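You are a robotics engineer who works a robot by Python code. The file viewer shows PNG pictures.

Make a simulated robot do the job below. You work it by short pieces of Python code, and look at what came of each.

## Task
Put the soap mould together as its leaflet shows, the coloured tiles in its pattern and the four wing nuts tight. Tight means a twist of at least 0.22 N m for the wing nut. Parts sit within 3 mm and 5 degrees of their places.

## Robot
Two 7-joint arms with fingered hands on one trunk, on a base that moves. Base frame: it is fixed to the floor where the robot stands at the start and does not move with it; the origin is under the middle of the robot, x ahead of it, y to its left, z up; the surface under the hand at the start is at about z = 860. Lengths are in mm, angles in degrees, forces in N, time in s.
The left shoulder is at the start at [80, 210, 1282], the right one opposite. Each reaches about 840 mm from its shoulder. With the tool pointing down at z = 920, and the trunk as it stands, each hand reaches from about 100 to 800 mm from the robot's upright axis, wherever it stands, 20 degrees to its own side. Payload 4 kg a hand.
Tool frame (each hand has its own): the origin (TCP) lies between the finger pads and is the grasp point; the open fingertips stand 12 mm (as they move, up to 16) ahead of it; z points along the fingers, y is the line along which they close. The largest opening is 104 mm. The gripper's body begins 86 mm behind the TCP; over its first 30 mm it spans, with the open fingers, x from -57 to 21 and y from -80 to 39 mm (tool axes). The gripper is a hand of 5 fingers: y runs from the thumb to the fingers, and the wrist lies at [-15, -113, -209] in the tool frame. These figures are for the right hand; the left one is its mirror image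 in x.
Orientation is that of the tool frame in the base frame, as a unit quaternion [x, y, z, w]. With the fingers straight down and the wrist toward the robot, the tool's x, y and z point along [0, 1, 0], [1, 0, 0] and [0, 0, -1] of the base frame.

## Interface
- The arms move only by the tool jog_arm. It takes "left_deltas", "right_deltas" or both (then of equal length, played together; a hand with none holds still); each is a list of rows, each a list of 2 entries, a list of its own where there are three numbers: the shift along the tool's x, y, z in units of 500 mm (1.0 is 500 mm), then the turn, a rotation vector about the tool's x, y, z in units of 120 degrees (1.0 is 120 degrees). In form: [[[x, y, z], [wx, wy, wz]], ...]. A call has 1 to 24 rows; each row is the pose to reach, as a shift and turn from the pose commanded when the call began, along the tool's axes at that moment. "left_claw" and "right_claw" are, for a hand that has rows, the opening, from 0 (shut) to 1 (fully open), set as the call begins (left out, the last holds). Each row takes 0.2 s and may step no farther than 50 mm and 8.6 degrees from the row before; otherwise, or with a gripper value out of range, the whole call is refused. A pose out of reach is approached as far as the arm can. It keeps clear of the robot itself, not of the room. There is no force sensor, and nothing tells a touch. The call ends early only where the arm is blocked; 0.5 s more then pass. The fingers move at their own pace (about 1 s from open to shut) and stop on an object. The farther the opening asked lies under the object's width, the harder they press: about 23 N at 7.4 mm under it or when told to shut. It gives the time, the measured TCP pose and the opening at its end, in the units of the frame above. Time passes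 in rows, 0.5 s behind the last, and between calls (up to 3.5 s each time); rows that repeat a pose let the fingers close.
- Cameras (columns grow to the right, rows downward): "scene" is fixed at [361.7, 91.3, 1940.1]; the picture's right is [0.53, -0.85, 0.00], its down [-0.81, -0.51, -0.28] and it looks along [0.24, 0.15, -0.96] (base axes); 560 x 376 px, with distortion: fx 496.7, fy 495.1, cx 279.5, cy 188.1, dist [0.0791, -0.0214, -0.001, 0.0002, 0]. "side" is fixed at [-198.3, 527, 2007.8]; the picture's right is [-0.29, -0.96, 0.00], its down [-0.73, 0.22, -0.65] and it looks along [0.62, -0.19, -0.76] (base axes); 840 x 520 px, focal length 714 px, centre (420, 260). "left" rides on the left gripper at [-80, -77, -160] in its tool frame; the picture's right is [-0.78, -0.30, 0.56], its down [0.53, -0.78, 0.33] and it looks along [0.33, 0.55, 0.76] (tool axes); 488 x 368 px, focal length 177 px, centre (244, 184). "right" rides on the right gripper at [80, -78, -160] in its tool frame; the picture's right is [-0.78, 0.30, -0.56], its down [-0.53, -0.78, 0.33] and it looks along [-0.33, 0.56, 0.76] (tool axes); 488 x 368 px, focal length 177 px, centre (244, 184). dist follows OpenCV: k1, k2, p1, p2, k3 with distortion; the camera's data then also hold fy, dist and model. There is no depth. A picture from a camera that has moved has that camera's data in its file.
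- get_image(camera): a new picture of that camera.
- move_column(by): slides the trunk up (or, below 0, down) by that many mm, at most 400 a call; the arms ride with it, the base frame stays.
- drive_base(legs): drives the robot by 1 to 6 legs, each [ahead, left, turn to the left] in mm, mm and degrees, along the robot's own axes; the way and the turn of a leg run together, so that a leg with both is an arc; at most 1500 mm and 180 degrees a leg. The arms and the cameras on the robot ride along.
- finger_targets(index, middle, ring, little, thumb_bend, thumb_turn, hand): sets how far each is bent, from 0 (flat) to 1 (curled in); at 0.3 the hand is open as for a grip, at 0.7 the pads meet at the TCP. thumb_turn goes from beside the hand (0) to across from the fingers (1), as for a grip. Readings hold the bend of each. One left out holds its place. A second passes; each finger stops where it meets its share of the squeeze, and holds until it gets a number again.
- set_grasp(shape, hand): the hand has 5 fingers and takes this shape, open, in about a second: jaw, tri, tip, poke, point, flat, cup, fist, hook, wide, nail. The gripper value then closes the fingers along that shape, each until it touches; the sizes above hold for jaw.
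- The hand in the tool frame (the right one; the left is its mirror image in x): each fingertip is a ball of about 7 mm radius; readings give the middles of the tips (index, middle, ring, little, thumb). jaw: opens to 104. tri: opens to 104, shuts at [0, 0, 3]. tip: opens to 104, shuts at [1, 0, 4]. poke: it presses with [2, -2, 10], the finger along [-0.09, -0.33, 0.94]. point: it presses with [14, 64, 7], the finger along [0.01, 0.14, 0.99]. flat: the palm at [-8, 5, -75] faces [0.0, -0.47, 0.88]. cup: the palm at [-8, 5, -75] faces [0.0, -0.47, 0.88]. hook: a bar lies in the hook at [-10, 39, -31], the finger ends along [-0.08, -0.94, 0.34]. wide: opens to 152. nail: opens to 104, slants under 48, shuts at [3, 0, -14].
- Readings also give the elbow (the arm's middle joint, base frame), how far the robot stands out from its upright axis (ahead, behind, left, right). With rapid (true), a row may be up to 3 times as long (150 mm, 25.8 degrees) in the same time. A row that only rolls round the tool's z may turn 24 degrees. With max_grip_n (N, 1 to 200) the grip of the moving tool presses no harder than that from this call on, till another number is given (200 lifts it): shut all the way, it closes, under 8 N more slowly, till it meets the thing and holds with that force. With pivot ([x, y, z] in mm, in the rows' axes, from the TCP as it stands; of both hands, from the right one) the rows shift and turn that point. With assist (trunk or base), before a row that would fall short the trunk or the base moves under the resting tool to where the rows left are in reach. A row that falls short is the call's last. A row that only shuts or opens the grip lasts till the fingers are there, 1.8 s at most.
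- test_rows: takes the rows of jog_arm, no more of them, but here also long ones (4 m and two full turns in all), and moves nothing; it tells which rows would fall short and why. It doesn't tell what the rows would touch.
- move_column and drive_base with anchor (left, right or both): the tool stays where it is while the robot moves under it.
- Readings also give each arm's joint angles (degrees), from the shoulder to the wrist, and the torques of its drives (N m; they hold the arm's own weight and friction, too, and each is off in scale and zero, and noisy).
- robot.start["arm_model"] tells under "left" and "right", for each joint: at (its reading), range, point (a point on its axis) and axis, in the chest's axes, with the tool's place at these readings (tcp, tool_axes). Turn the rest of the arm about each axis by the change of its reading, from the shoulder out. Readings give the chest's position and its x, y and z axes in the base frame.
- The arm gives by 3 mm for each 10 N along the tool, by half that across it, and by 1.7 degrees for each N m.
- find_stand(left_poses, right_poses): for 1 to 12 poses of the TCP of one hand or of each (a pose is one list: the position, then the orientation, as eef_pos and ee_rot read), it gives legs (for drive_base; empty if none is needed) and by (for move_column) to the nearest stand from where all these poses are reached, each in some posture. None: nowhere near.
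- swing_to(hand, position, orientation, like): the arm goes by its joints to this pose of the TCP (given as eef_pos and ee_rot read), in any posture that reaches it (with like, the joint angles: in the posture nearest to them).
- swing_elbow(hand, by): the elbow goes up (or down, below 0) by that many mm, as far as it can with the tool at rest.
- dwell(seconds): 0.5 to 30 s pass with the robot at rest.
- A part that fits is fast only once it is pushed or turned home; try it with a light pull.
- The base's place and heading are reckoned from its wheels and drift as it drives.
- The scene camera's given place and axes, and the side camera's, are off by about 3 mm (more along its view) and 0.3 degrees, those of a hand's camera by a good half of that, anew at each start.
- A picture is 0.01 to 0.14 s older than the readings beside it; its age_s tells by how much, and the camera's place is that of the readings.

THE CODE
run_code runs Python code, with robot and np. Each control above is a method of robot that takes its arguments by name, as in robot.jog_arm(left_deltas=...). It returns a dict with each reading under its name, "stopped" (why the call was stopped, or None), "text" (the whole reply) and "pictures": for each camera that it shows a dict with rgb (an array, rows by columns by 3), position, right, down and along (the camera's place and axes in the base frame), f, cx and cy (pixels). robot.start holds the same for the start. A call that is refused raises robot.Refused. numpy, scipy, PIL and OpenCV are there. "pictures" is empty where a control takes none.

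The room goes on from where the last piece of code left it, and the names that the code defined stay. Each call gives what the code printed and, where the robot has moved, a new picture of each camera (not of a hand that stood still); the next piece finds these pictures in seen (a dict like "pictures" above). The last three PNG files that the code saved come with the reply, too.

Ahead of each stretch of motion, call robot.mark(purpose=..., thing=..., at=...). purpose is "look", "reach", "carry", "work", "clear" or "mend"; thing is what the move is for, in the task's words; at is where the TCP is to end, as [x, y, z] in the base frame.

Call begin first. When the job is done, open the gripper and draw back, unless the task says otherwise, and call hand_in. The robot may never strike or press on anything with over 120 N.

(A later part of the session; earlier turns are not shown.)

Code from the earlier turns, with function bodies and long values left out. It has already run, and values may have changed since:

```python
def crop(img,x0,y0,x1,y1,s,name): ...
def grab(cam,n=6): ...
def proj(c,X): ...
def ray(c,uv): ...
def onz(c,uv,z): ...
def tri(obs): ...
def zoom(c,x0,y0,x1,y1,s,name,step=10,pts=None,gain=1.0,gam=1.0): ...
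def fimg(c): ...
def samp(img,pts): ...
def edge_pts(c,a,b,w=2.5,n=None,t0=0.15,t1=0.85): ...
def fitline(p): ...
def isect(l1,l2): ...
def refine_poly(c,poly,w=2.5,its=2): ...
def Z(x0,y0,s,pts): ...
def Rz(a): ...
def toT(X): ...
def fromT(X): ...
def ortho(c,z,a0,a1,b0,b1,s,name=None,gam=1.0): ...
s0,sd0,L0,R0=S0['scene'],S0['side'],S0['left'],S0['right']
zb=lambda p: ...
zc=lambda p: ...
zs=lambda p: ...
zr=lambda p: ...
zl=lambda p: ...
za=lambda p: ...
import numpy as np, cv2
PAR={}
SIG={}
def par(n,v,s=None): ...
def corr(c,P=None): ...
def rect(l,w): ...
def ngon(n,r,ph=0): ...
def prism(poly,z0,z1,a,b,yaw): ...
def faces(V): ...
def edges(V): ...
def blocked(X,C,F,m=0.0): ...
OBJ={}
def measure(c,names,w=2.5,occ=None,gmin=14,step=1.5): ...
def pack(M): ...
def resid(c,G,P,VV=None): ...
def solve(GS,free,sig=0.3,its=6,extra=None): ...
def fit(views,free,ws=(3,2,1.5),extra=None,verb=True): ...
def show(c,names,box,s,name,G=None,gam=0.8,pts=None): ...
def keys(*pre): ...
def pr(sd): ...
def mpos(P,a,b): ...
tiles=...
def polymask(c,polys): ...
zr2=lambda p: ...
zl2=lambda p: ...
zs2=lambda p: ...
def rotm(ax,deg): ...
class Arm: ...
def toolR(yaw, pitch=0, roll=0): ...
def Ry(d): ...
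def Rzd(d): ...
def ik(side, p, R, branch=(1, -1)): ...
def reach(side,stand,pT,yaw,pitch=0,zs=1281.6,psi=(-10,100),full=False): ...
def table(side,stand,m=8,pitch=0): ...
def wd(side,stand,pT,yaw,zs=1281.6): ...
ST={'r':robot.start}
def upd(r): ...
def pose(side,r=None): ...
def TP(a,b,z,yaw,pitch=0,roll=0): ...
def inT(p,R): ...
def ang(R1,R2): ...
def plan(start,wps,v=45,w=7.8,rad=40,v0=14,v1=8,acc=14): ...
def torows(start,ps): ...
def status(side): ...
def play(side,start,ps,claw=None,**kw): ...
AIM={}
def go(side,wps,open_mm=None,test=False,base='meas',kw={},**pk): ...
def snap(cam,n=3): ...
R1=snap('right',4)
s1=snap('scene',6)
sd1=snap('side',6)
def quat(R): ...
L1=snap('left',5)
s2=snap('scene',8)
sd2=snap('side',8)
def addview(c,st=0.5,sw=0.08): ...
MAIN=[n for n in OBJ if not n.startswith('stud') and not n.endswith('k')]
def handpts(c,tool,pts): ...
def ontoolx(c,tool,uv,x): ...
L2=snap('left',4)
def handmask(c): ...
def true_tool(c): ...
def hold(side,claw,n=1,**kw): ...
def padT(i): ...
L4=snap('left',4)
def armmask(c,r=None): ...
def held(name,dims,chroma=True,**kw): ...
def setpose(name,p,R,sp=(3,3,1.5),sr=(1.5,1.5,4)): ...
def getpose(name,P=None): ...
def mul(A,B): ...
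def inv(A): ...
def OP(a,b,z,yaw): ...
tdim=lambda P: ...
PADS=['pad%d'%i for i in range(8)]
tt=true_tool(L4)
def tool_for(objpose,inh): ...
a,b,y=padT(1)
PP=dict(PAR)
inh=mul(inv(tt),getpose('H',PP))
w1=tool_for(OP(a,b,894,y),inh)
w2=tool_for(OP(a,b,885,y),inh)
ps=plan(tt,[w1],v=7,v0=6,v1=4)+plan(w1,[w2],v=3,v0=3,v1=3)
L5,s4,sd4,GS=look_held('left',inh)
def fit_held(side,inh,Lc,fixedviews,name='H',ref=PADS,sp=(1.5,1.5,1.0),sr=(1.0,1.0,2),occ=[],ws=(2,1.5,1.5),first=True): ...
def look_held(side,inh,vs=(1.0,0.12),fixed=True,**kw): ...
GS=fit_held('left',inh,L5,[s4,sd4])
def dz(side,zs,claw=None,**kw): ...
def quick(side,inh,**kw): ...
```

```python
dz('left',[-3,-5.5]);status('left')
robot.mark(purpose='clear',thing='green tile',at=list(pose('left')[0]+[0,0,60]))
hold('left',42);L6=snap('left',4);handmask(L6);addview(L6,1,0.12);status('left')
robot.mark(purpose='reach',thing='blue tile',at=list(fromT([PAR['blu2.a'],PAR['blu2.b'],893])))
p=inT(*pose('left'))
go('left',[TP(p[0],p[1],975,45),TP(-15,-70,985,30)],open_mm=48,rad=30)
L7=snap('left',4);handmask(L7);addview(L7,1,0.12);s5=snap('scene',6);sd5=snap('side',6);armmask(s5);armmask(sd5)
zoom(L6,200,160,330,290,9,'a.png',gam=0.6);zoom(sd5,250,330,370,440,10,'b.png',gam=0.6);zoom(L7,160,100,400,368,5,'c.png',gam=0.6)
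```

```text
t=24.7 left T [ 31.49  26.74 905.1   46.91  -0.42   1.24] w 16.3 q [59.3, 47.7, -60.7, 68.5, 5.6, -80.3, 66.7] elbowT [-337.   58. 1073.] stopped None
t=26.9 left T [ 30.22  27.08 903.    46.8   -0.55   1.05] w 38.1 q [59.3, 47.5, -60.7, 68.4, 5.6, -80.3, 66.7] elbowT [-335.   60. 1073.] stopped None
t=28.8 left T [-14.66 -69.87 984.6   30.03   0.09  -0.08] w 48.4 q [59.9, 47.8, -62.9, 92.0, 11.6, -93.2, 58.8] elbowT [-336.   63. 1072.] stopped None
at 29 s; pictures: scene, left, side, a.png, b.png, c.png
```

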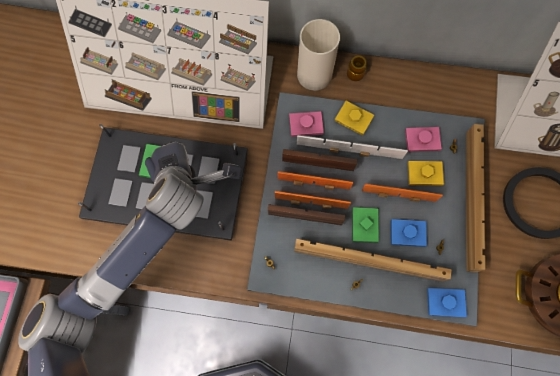

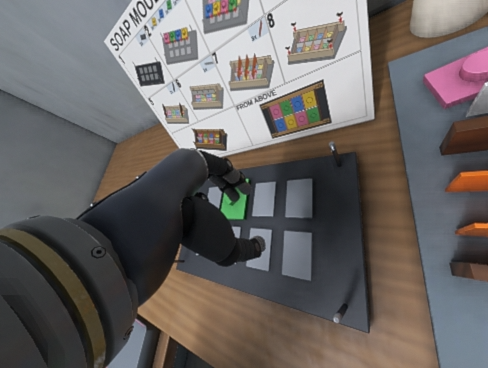

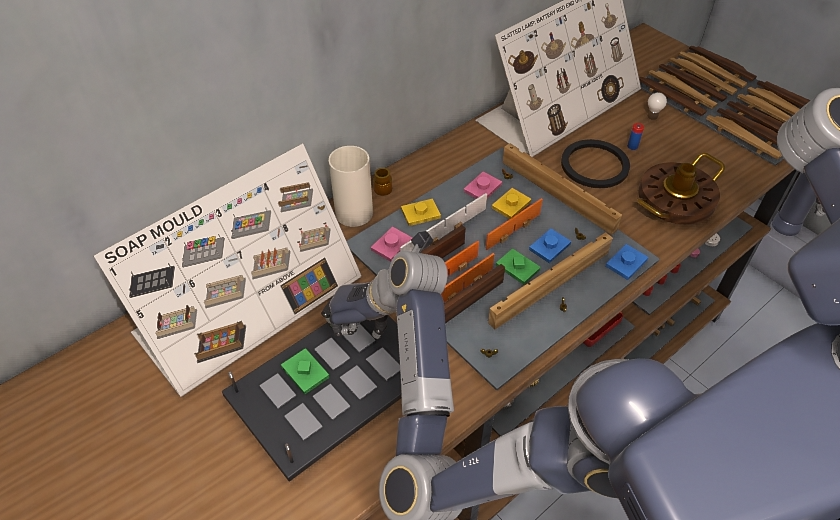

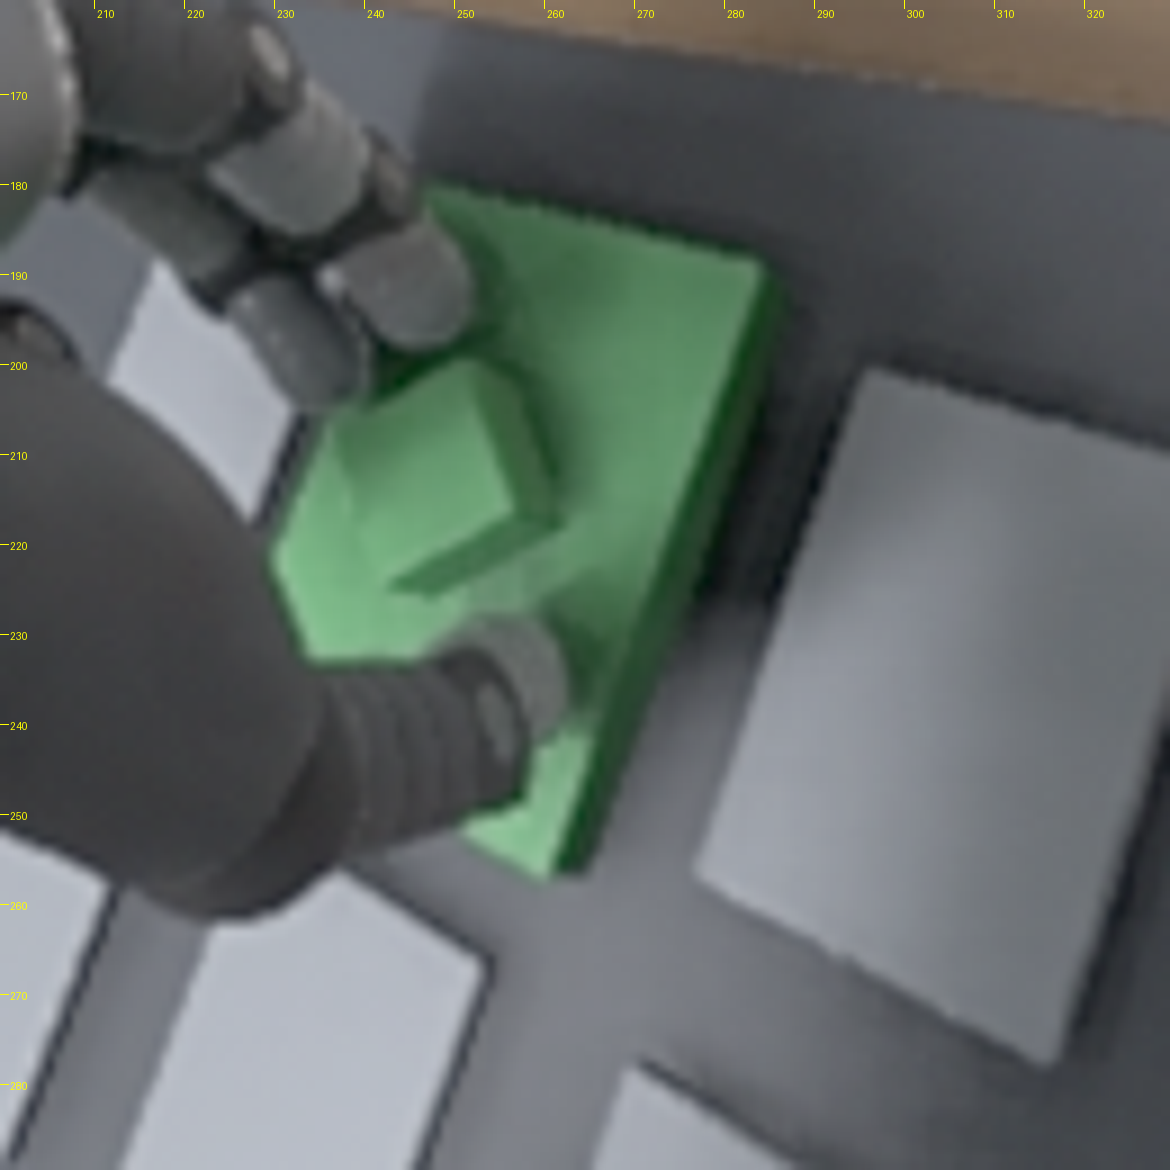

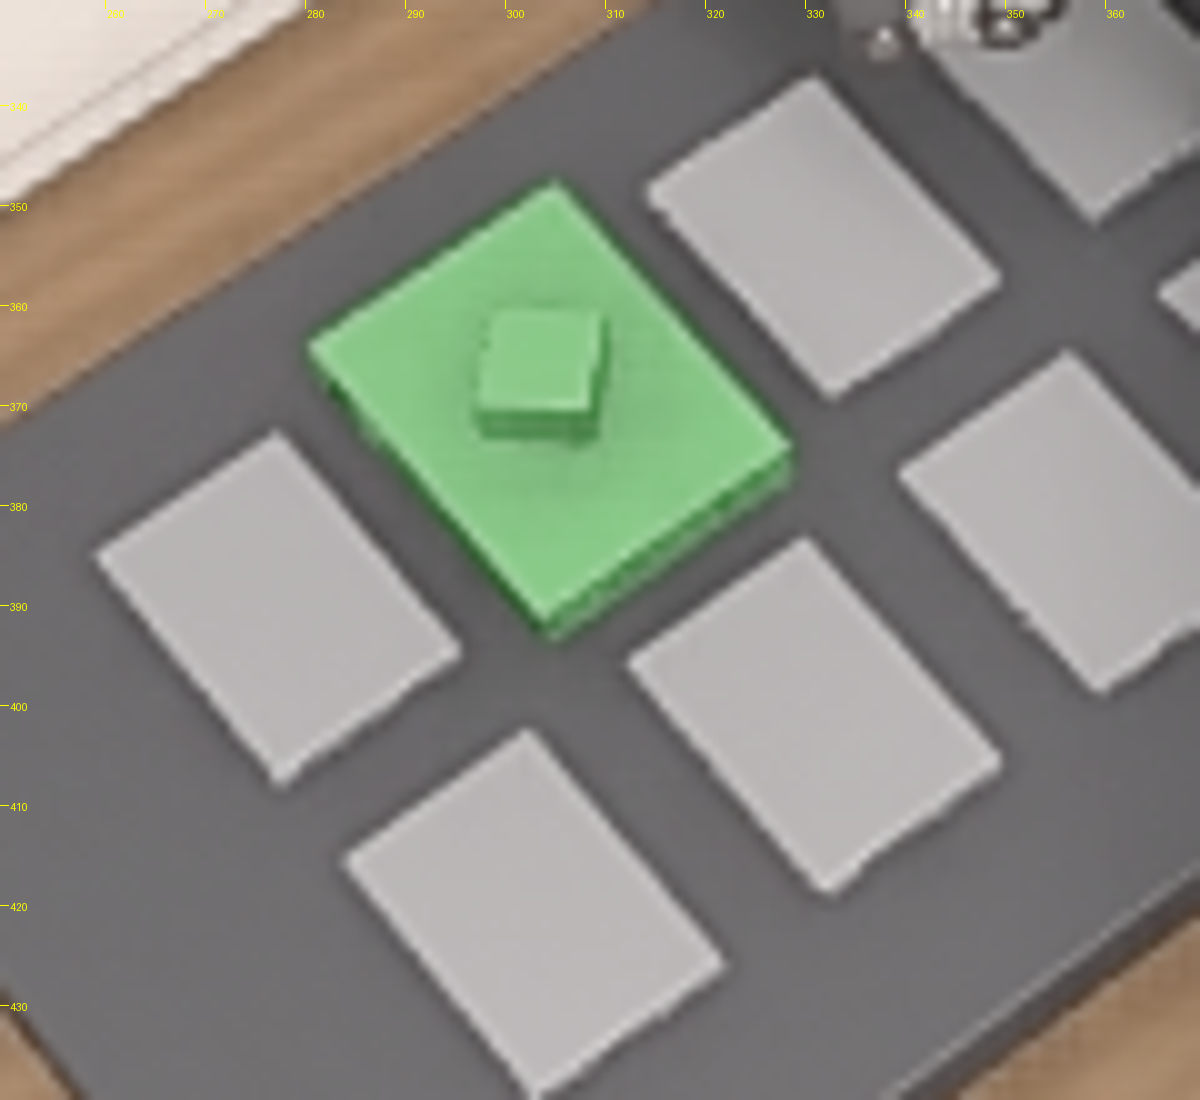

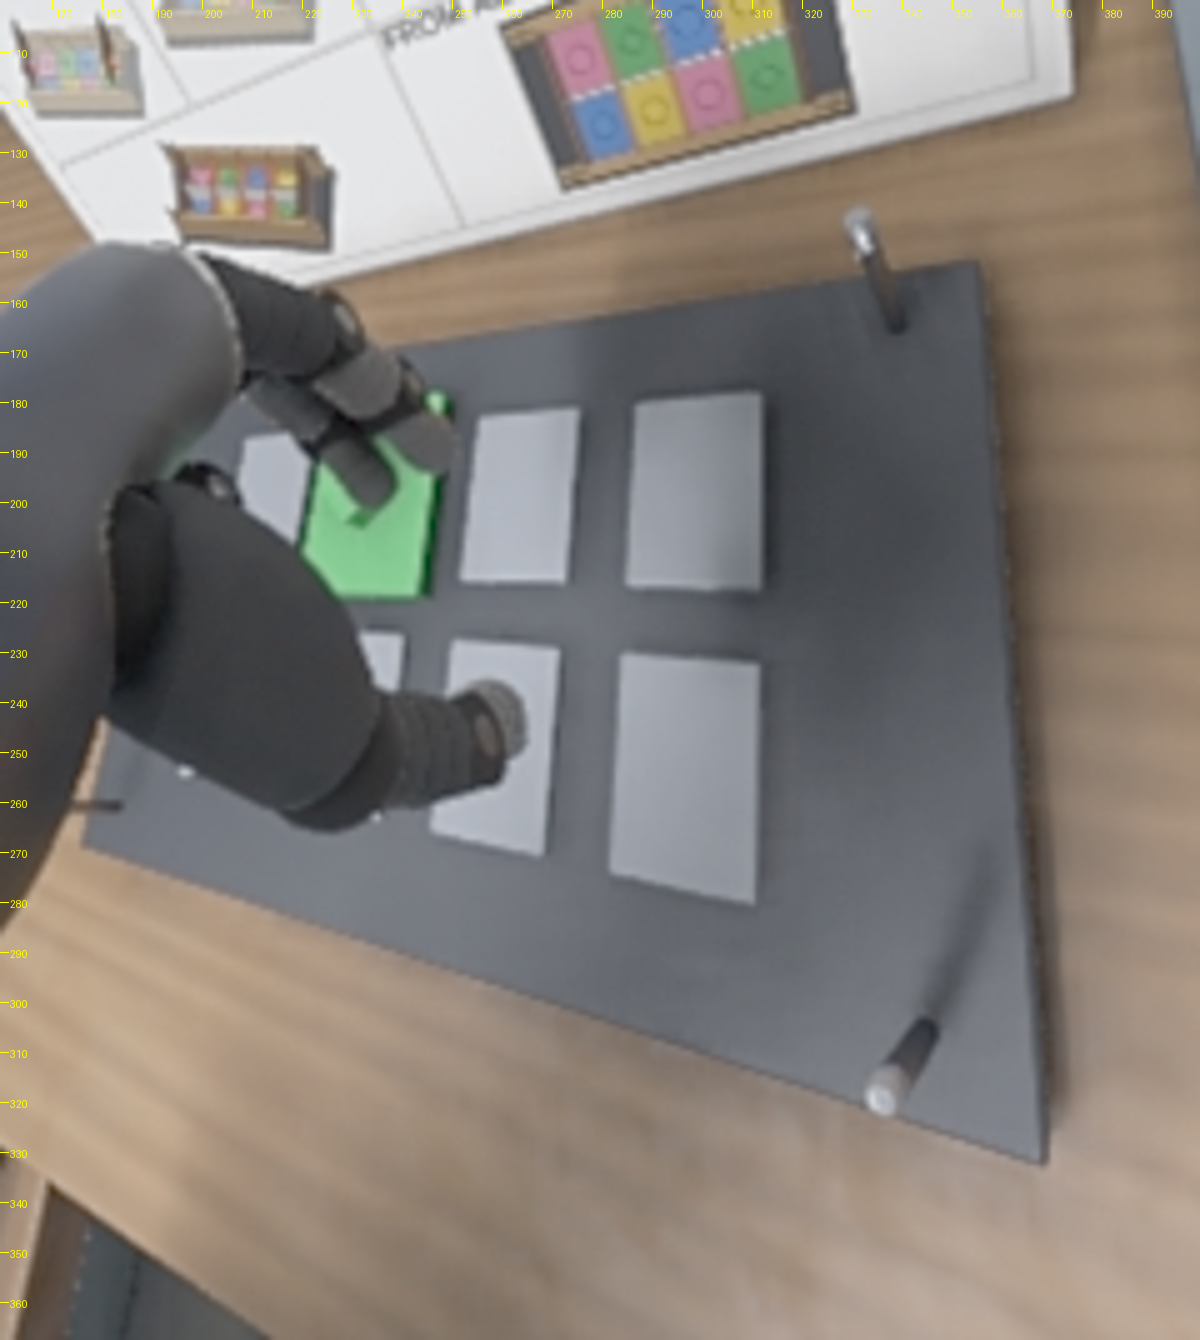

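```python
par('tile.lt',74);par('tile.wt',54);par('tile.ht',10)
def toptile(n,zf):
    OBJ[n+'t']=dict(f=lambda P:prism(rect(P['tile.lt'],P['tile.wt']),zf(P),zf(P)+P['tile.ht'],P[n+'.a'],P[n+'.b'],P[n+'.yaw']),mode='top',gmin=18,solid=False,on=n,wmax=30)
for n in tiles: toptile(n,lambda P:P['z.mat'])
def placed(i):
    n='T%d'%i;a,b,y=padT(i);par(n+'.a',a,3);par(n+'.b',b,3);par(n+'.yaw',y,3);par(n+'.z',882.5,2)
    OBJ[n]=dict(f=lambda P:prism(rect(P['tile.l'],P['tile.w']),P[n+'.z'],P[n+'.z']+P['tile.h'],P[n+'.a'],P[n+'.b'],P[n+'.yaw']),chroma=True,gmin=6)
    toptile(n,lambda P:P[n+'.z'])
placed(1)
for n in tiles: OBJ[n]['gmin']=9
TT=[n+'t' for n in tiles]
P7=[p for p in PADS if p!='pad1']
MAT7=[n for n in MAIN if n not in('grn2','pad1')]+[t for t in TT if t!='grn2t']
VIEWS=[(c,MAIN+TT) for c in [s1,sd1,s2,sd2,L0,R0,L1,R1,L2]]+[(L4,P7+['base'])]+[(L6,P7+['base','T1','T1t'])]+[(c,MAT7+['T1','T1t']) for c in [L7,s5,sd5]]
for c in [L0,R0,L1,R1,L2,L4,L6,L7]:
    for i in range(3): SIG[c['vid']+'.t%d'%i]=1.0;SIG[c['vid']+'.w%d'%i]=0.1
def viewkeys(V): return [k for v in V if v[0]['name'] in('left','right') for k in keys(v[0]['vid']+'.')]
base_free=lambda:[k for k in PAR if not k.startswith(('knob','stud','v','L0','R0','H.'))]
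free=base_free()+viewkeys(VIEWS)
sd_,GS=fit(VIEWS,free,ws=(2.5,1.5,1.5));pr({k:v for k,v in sd_.items() if k.startswith(('left','right','z.','m.','tile','T1','wall','or.','end.','wh.'))})
print(padT(1))
for c in [L0,R0,L1,R1,L2,L4,L6,L7]:
    if 'tool' in c: print(c['vid'],inT(*true_tool(c))-inT(*c['tool']))
STUDS=['stud%d'%i for i in range(4)]
show(L7,['T1t','base']+STUDS,(160,130,400,350),6,'a.png',GS[11][1]);show(L6,['T1t'],(200,160,330,290),9,'b.png',GS[10][1]);show(sd5,['T1t'],(250,330,370,440),10,'c.png',GS[-1][1])
```

```text
median px 0.073 n 16622 [('scene', 1963), ('side', 1796), ('scene', 1804), ('side', 1666), ('left', 1214), ('right', 1085), ('left', 915), ('right', 705), ('left', 688), ('left', 487), ('left', 544), ('left', 594), ('scene', 1594), ('side', 1567)]
left.t0=1.51(0.80)  left.w0=-0.03(0.06)  left.t1=2.27(0.66)  left.w1=-0.07(0.05)  left.t2=-1.05(1.01)  left.w2=0.01(0.07)  right.t0=-0.17(0.99)  right.w0=-0.02(0.08)  right.t1=-2.49(0.91)  right.w1=-0.12(0.08)  right.t2=-0.24(1.20)  right.w2=0.05(0.08)  z.mat=870.42(1.17)  m.a=-7.79(0.62)  m.b=-1.81(0.65)  m.yaw=-0.03(0.08)  m.pa=80.05(0.07)  m.pb=59.95(0.05)  m.padl=59.72(0.07)  m.padw=39.60(0.05)  m.padz=884.69(1.16)  m.z=879.44(1.17)  m.L=334.60(0.33)  m.W=214.48(0.24)  tile.l=73.53(0.10)  tile.w=53.43(0.09)  tile.h=10.12(0.12)  or.l=162.80(0.22)  or.t=3.79(0.13)  or.h=46.97(0.21)  wh.l=242.22(0.32)  wh.h=47.53(0.25)  end.l=162.78(0.21)  end.t=11.91(0.12)  end.h=48.27(0.23)  wall.l=318.89(0.32)  wall.t=19.25(0.13)  wall.h=48.73(0.16)  wh.a=129.18(0.76)  wh.b=-399.66(0.77)  wh.yaw=89.92(0.10)  tile.lt=74.55(0.09)  tile.wt=54.72(0.08)  tile.ht=8.94(0.09)  T1.a=32.67(0.64)  T1.b=28.30(0.69)  T1.yaw=-0.11(0.21)  T1.z=882.64(1.17)
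(np.float64(32.22742888760111), np.float64(28.17714105100742), -0.025311091726678104)
v4 [-0.23 -0.59 -0.29  0.08  0.1  -0.02]
v1 [ 0.02  0.07 -0.29  0.03 -0.06  0.07]
v7 [-0.56  0.58 -1.05 -0.01  0.03 -0.03]
v9 [-0.95 -1.64  0.63 -0.06 -0.04 -0.09]
v21 [-0.47  1.05 -0.56  0.02 -0.04  0.  ]
v22 [ 0.75  0.22  1.25  0.04 -0.05  0.02]
at 29 s; pictures: a.png, b.png, c.png
```

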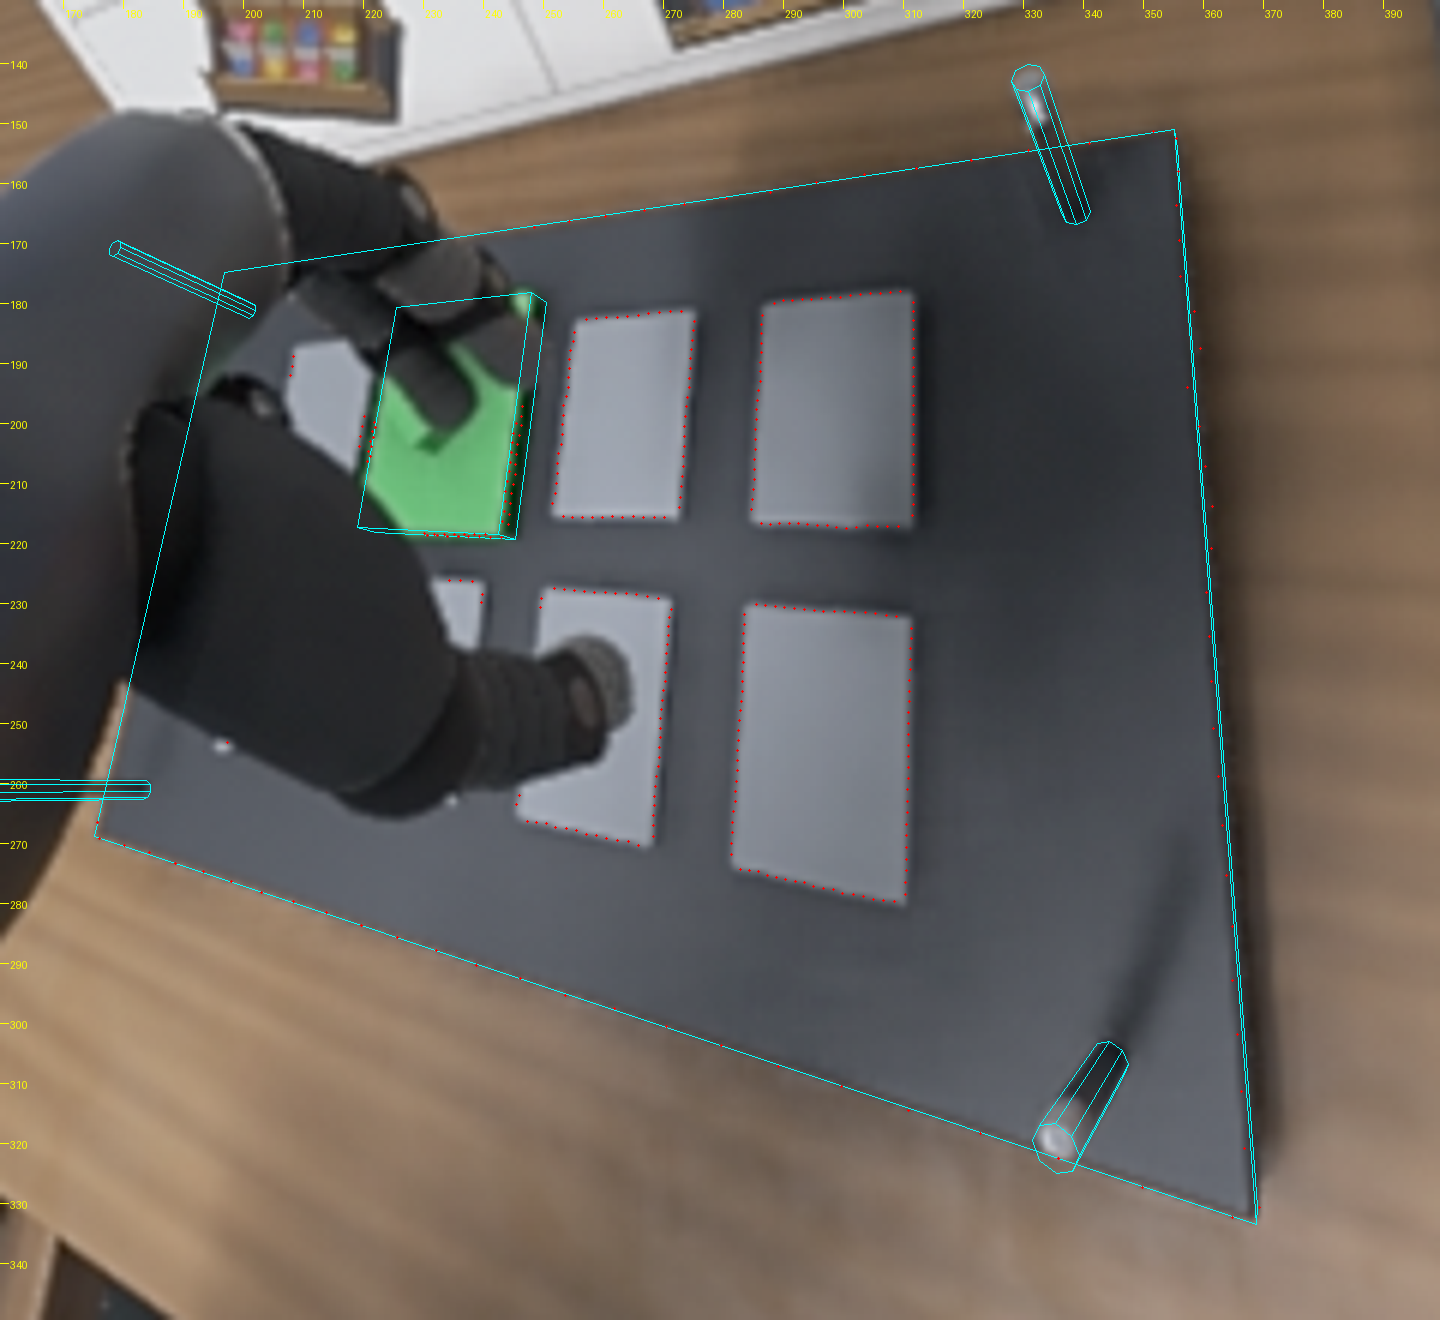

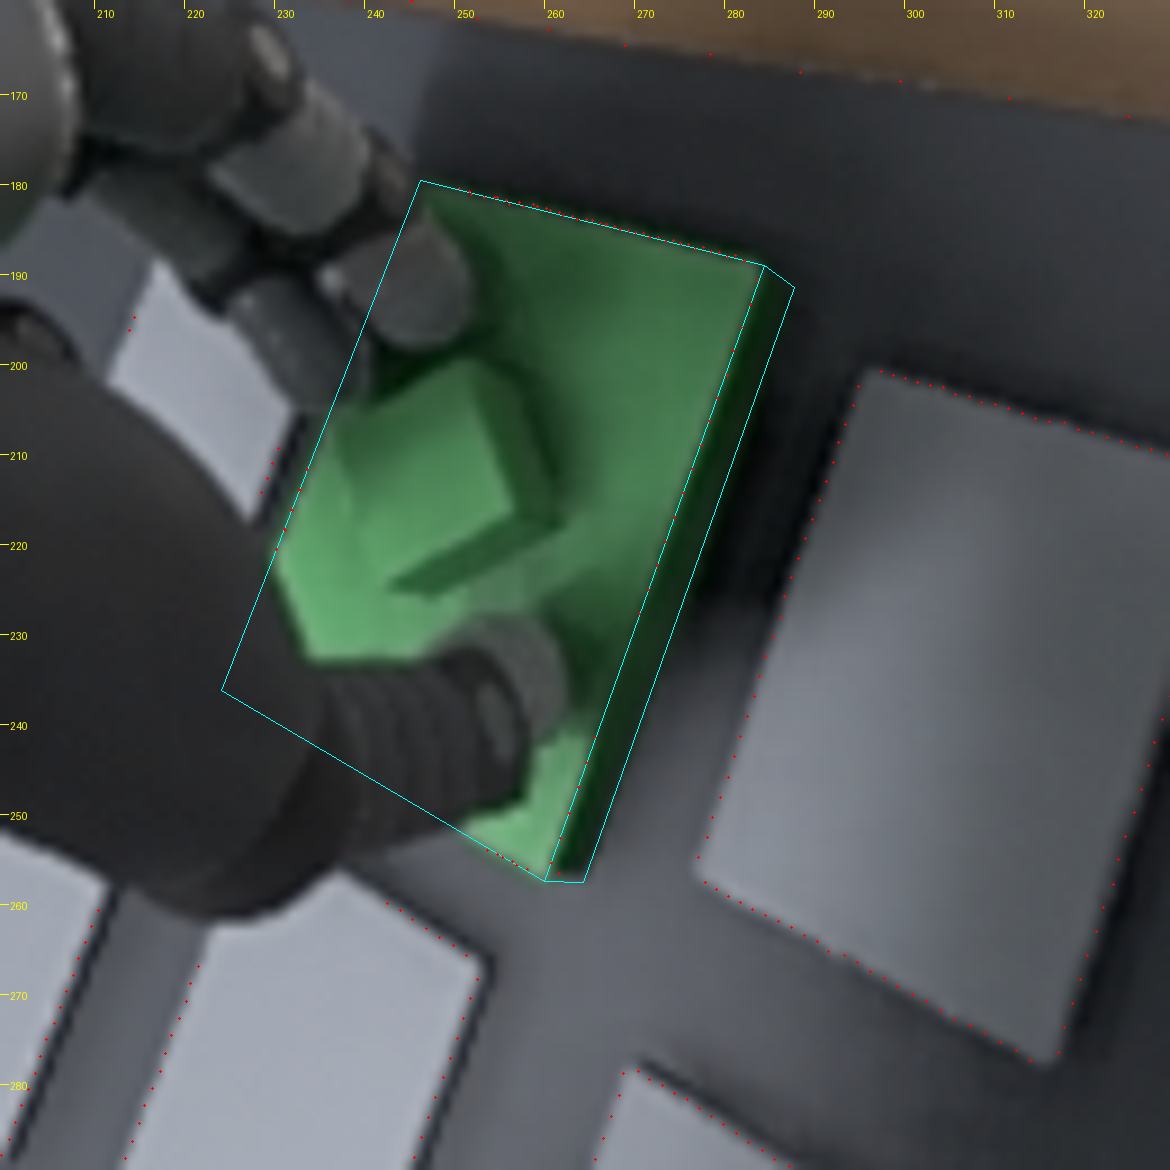

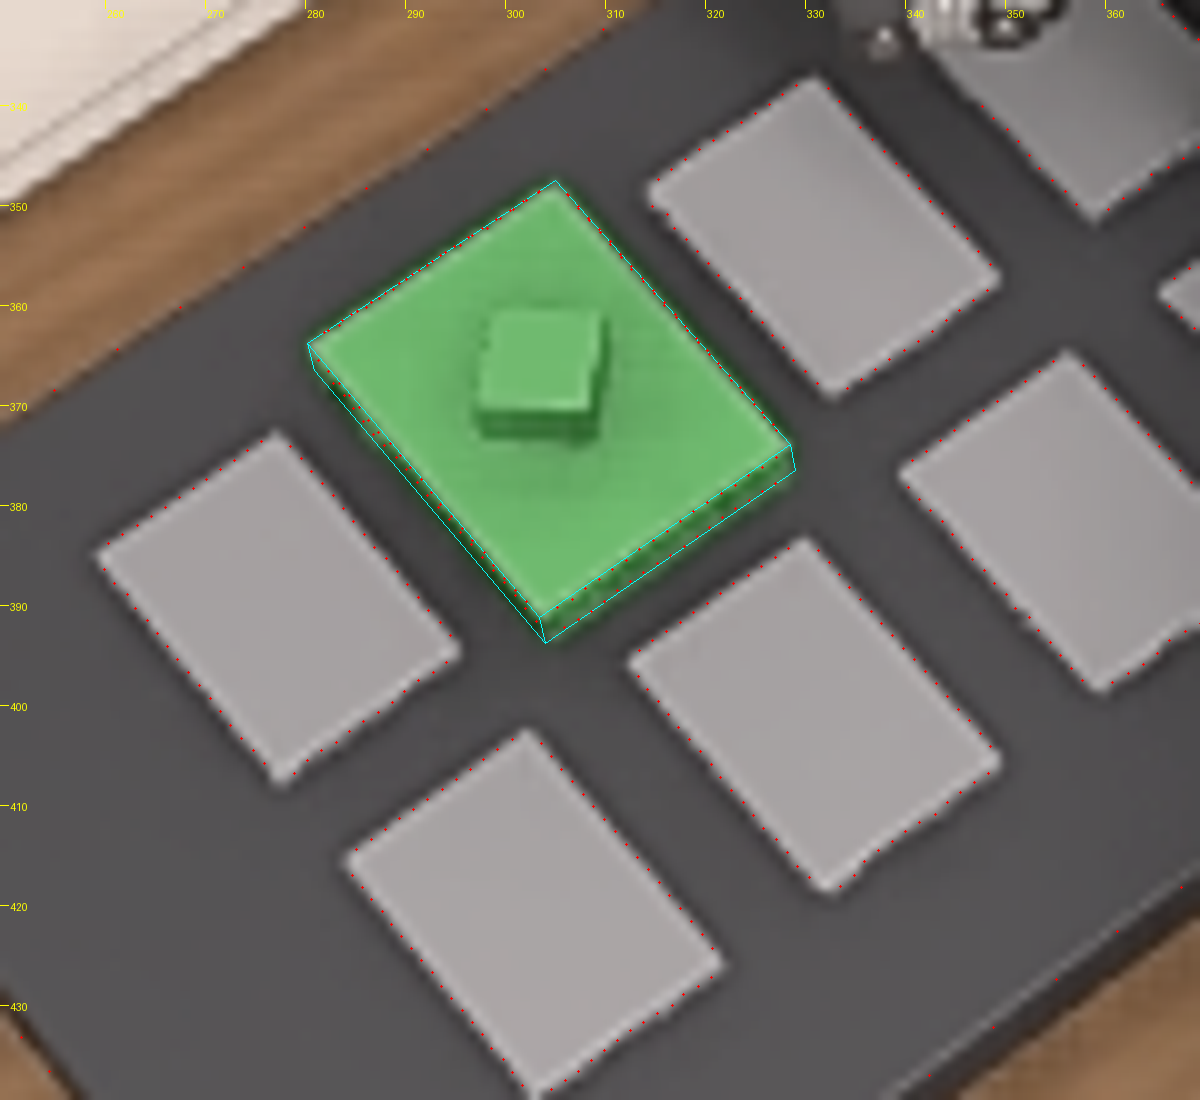

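```python
def strip(c,P0,P1,nrm,lo,hi,step=0.25,n=30):
    cc=corr(c);ts=np.linspace(0,1,n);ss=np.arange(lo,hi+1e-6,step)
    G=fromT((np.array(P0)+ts[:,None,None]*(np.array(P1,float)-P0)+ss[None,:,None]*np.array(nrm,float)).reshape(-1,3))
    return ss,samp(fimg(c),proj(cc,G)).reshape(n,len(ss),3).mean(0)
import matplotlib;matplotlib.use('Agg');import matplotlib.pyplot as plt
fig,ax=plt.subplots(2,3,figsize=(15,9))
for c,i,A in [(L4,4,ax[0,0]),(L4,5,ax[0,1]),(L6,5,ax[0,2])]:
    a,b,y=padT(i);ss,v=strip(c,[a-25,b-19.8,0],[a+5,b-19.8,0],[0,0,1],870,896);A.plot(ss,v.mean(1));A.grid();A.set_title('pad side %d'%i)
    ss,v=strip(c,[a-25,b+19.8,0],[a+5,b+19.8,0],[0,0,-1],-900,-872);A.plot(2*884.7+ss,v.mean(1))
for c,(sa,sb),A in [(L7,(1,-1),ax[1,0]),(L7,(-1,1),ax[1,1]),(sd2,(-1,1),ax[1,2])]:
    a,b,y=mpos(PAR,sa*88.5,sb*146);cp=toT(corr(c)['position']);d=cp[:2]-[a,b];d/=np.linalg.norm(d);a,b=np.array([a,b])+2.9*d
    ss,v=strip(c,[a,b,0],[a,b,0],[0,0,1],870,896,n=2);A.plot(ss,v.mean(1));A.grid();A.set_title('stud foot')
plt.savefig('a.png')
```

```text
Traceback (most recent call last):
  File "code29", line 6, in <module>
    import matplotlib;matplotlib.use('Agg');import matplotlib.pyplot as plt
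    ^^^^^^^^^^^^^^^^^
ModuleNotFoundError: No module named 'matplotlib'
at 29 s; pictures: none, as the robot has not moved
```

```python
print('z   ',np.arange(875,891))
for c,i in [(L4,4),(L4,5),(L6,5),(L7,2)]:
    a,b,y=padT(i);ss,v=strip(c,[a-25,b-19.8,0],[a+5,b-19.8,0],[0,0,1],875,890,1);print('near',np.round(v.mean(1)).astype(int))
    ss,v=strip(c,[a-25,b+19.8,0],[a+5,b+19.8,0],[0,0,-1],-894.4,-879.4,1);print('far ',np.round(v.mean(1)).astype(int))
for c,(sa,sb) in [(L7,(1,-1)),(L7,(-1,1)),(L4,(-1,1)),(sd2,(-1,1)),(sd2,(1,1)),(s2,(-1,1)),(s2,(1,1))]:
    a,b,y=mpos(PAR,sa*88.5,sb*146);cp=toT(corr(c)['position']);d=cp[:2]-[a,b];d/=np.linalg.norm(d);a,b=np.array([a,b])+2.9*d
    ss,v=strip(c,[a,b,0],[a,b,0],[0,0,1],875,890,1,n=2);print('stud',np.round(v.mean(1)).astype(int))
PAR['stud.top']=942;m0=PAR['m.z'];PAR['m.z']=882.5
show(L7,STUDS,(320,135,350,175),20,'a.png',gam=0.6);show(L7,STUDS,(322,295,357,330),20,'b.png',gam=0.6);PAR['m.z']=m0
zoom(L7,320,135,350,175,20,'c.png',gam=0.6)
```

```text
z    [875 876 877 878 879 880 881 882 883 884 885 886 887 888 889 890]
near [ 71  70  70  69  66  60  50  43  54  79 111 139 153 156 155 154]
far  [ 73  73  73  73  73  72  71  72  81  99 123 144 152 154 153 152]
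near [ 66  66  65  64  61  56  49  45  50  66  87 110 129 140 145 146]
far  [ 82  82  82  82  81  80  80  81  89 105 126 143 153 156 156 155]
near [ 72  72  71  70  68  62  51  43  48  70 101 130 149 157 158 158]
far  [ 79  79  80  80  80  79  78  78  84 101 126 147 156 157 156 155]
near [ 50  48  47  45  43  44  48  58  70  85 102 117 130 139 143 144]
far  [ 52  52  51  50  49  50  54  62  75  91 109 126 139 146 149 150]
stud [35 35 34 34 32 28 24 20 18 16 16 15 16 17 18 18]
stud [69 69 68 67 61 54 46 39 32 29 30 30 31 33 34 36]
stud [67 67 67 64 61 46 33 27 22 23 23 24 25 26 28 30]
stud [67 67 66 66 65 64 62 55 46 38 30 29 30 31 32 34]
stud [58 59 59 54 49 43 37 32 28 25 26 27 29 30 31 32]
stud [68 67 66 64 61 57 53 49 44 39 35 33 33 34 34 35]
stud [56 55 53 50 46 42 37 33 29 28 27 27 26 26 26 27]
at 29 s; pictures: a.png, b.png, c.png
```

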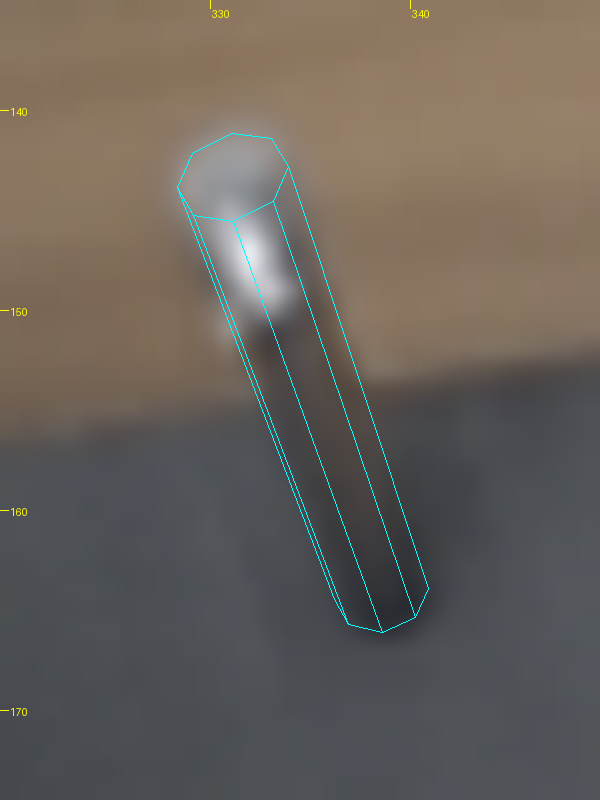

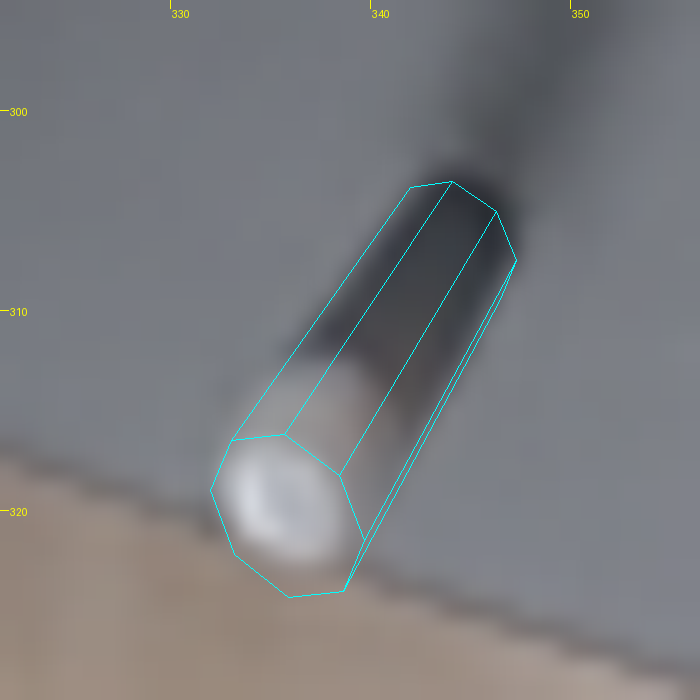

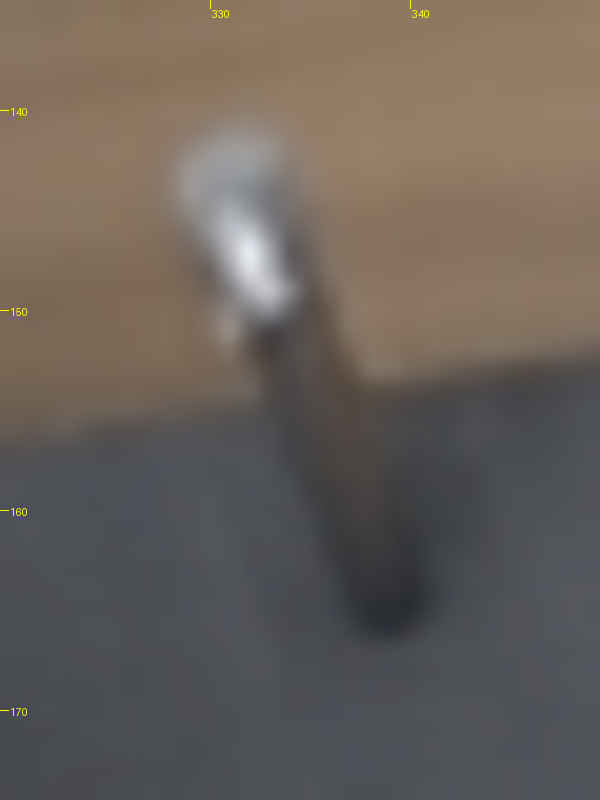

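```python
def sideprof(c,pose2,zt,t0,t1,face):
    a,b,y=pose2;R=Rz(np.radians(y))[:2,:2]
    if face=='-w': p0,p1=[t0,-27.2],[t1,-27.2]
    if face=='+w': p0,p1=[t0,27.2],[t1,27.2]
    if face=='-l': p0,p1=[-37.2,t0],[-37.2,t1]
    if face=='+l': p0,p1=[37.2,t0],[37.2,t1]
    ss,v=strip(c,[*(R@p0+[a,b]),zt],[*(R@p1+[a,b]),zt],[0,0,-1],-4,16,1);return v
print('d ',np.arange(-4,17))
g2=(PAR['grn2.a'],PAR['grn2.b'],PAR['grn2.yaw']);t1=(PAR['T1.a'],PAR['T1.b'],PAR['T1.yaw'])
for nm,v in [('L2 mat',sideprof(L2,g2,879.4,-30,10,'-w')),('L1 mat',sideprof(L1,g2,879.4,-30,10,'-w')),('L6 pad',sideprof(L6,t1,891.6,-34,-22,'-w')),('L6 pad far',sideprof(L6,t1,891.6,0,30,'-w')),('L7 pad',sideprof(L7,t1,891.6,-32,-5,'-w')),('sd5 pad',sideprof(sd5,t1,891.6,-20,20,'-l')),('sd0 mat',sideprof(sd1,(PAR['grn1.a'],PAR['grn1.b'],PAR['grn1.yaw']),879.4,-30,10,'+w')),('sd0 mat',sideprof(sd1,g2,879.4,-20,20,'-l'))]:
    print(nm);print(' G',np.round(v[:,1]).astype(int));print(' R',np.round(v[:,0]).astype(int))
```

```text
d  [-4 -3 -2 -1  0  1  2  3  4  5  6  7  8  9 10 11 12 13 14 15 16]
L2 mat
 G [114 114 110 102  92  84  79  76  74  72  71  69  68  68  68  69  68  68  69  69  70]
 R [55 57 55 49 42 36 33 32 33 34 35 37 40 44 48 52 55 57 59 60 61]
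L1 mat
 G [146 144 141 134 126 117 108 100  94  90  87  84  83  83  82  83  83  83  83  83  83]
 R [75 75 73 70 64 58 52 48 45 44 45 46 48 51 55 58 61 64 66 68 69]
L6 pad
 G [140 139 135 121  96  69  47  34  29  28  27  26  27  31  38  45  50  52  54  55  57]
 R [82 83 82 73 54 33 17  9  8  9 11 12 16 22 31 40 46 49 51 53 55]
L6 pad far
 G [96 95 92 82 66 49 36 28 25 25 24 23 22 19 16 12  9  7  7  7  8]
 R [50 51 50 43 31 19 10  6  6  7  9  9  9  9  7  5  4  3  4  5  6]
L7 pad
 G [177 176 170 158 138 114  89  67  50  37  31  30  31  34  37  41  45  48  50  52  52]
 R [95 97 95 88 74 57 39 25 13  7  6  9 14 20 26 32 38 42 45 47 49]
sd5 pad
 G [174 175 172 163 149 130 113 102  96  95  94  94  91  86  78  69  60  53  49  48  48]
 R [ 98 100  99  94  82  67  53  45  43  45  49  52  54  54  51  46  41  39  39  41  44]
sd0 mat
 G [149 148 142 130 112  94  80  73  69  68  67  66  67  70  74  79  83  85  85  85  85]
 R [83 85 82 73 59 45 35 31 32 34 36 39 44 50 58 66 73 77 80 81 82]
sd0 mat
 G [169 166 159 147 129 110  95  84  79  76  75  76  78  82  87  92  96  98  98  98  98]
 R [95 96 92 83 68 54 42 36 35 37 40 45 51 59 68 77 84 88 91 92 93]
at 29 s; pictures: none, as the robot has not moved
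```

```python
ONMAT=set(tiles)-{'grn2'}|{'or1','or2','or3','wh','e1','e2','wA','wB'}
PLACED=[1]
def matrefs(): return ['mat']+[n for n in ONMAT]+[n+'t' for n in ONMAT if n in tiles]
def mouldrefs(): return [p for i,p in enumerate(PADS) if i not in PLACED]+['base']+['T%d'%i for i in PLACED]+['T%dt'%i for i in PLACED]
def locate(side,refs,vs=(1.5,0.15),occ=[],ws=(4,2.5,1.5),n=3):
    c=snap(side,n);handmask(c);addview(c,*vs)
    sd,GS=fit([(c,refs,refs+occ)],keys(c['vid']+'.'),ws=ws)
    tt=true_tool(c);print('true',inT(*tt),'true-read',inT(*tt)-inT(*c['tool']),'sd',np.round([sd[c['vid']+'.t%d'%i] for i in range(3)],2))
    c['G']=GS[0][1];return c,tt
def tile_approach(n,gyaw,op,via,start=None):
    robot.mark(purpose='reach',thing=CN[n[:-1]]+' tile',at=list(fromT([PAR[n+'.a'],PAR[n+'.b'],893])))
    a,b=PAR[n+'.a'],PAR[n+'.b']
    wps=via+[TP(a,b,975,gyaw),TP(a,b,910,gyaw)]
    wps=[toR(w) for w in wps]
    r=go('left',wps,test=True)
    assert 'every row' in r['text']
    go('left',wps,open_mm=op,rad=35)
    c,tt=locate('left',matrefs());print('want',a,b,910,gyaw)
    show(c,[n+'t',n+'k'],(170,130,340,300),6,'a.png',c['G'])
    return c,tt
ODO=[(np.zeros(3),np.eye(3))]
def toR(w): return mul(ODO[0],w)
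CN=dict(pink='pink',yel='yellow',grn='green',blu='blue')
n='blu2';gy=PAR[n+'.yaw']+45
c,tt=tile_approach(n,gy,46,[TP(-150,-400,990,-20)])
```

```text
17 rows: every row is in reach
left fingertips at the last pose, as now bent (base frame): [[625.0, -186.0, 904.0], [631.0, -168.0, 904.0], [597.0, -143.0, 964.0], [599.0, -132.0, 971.0], [566.0, -160.0, 906.0]]
t=33.6 left T [-173.99 -633.16  906.1   -38.87   -0.19    0.31] w 45.6 q [-21.0, 63.1, -63.4, 38.3, 26.1, -56.9, 49.1] elbowT [-302. -253. 1139.] stopped None
median px 0.095 n 218 [('left', 218)]
true [-173.77 -633.38  904.61  -38.79    0.08    0.32] true-read [ 0.21 -0.22 -1.49  0.08  0.27  0.02] sd [0.38 0.34 0.41]
want -177.17579424335216 -634.5761422921852 910 -38.97523271044925
at 34 s; pictures: scene, left, side, a.png
```

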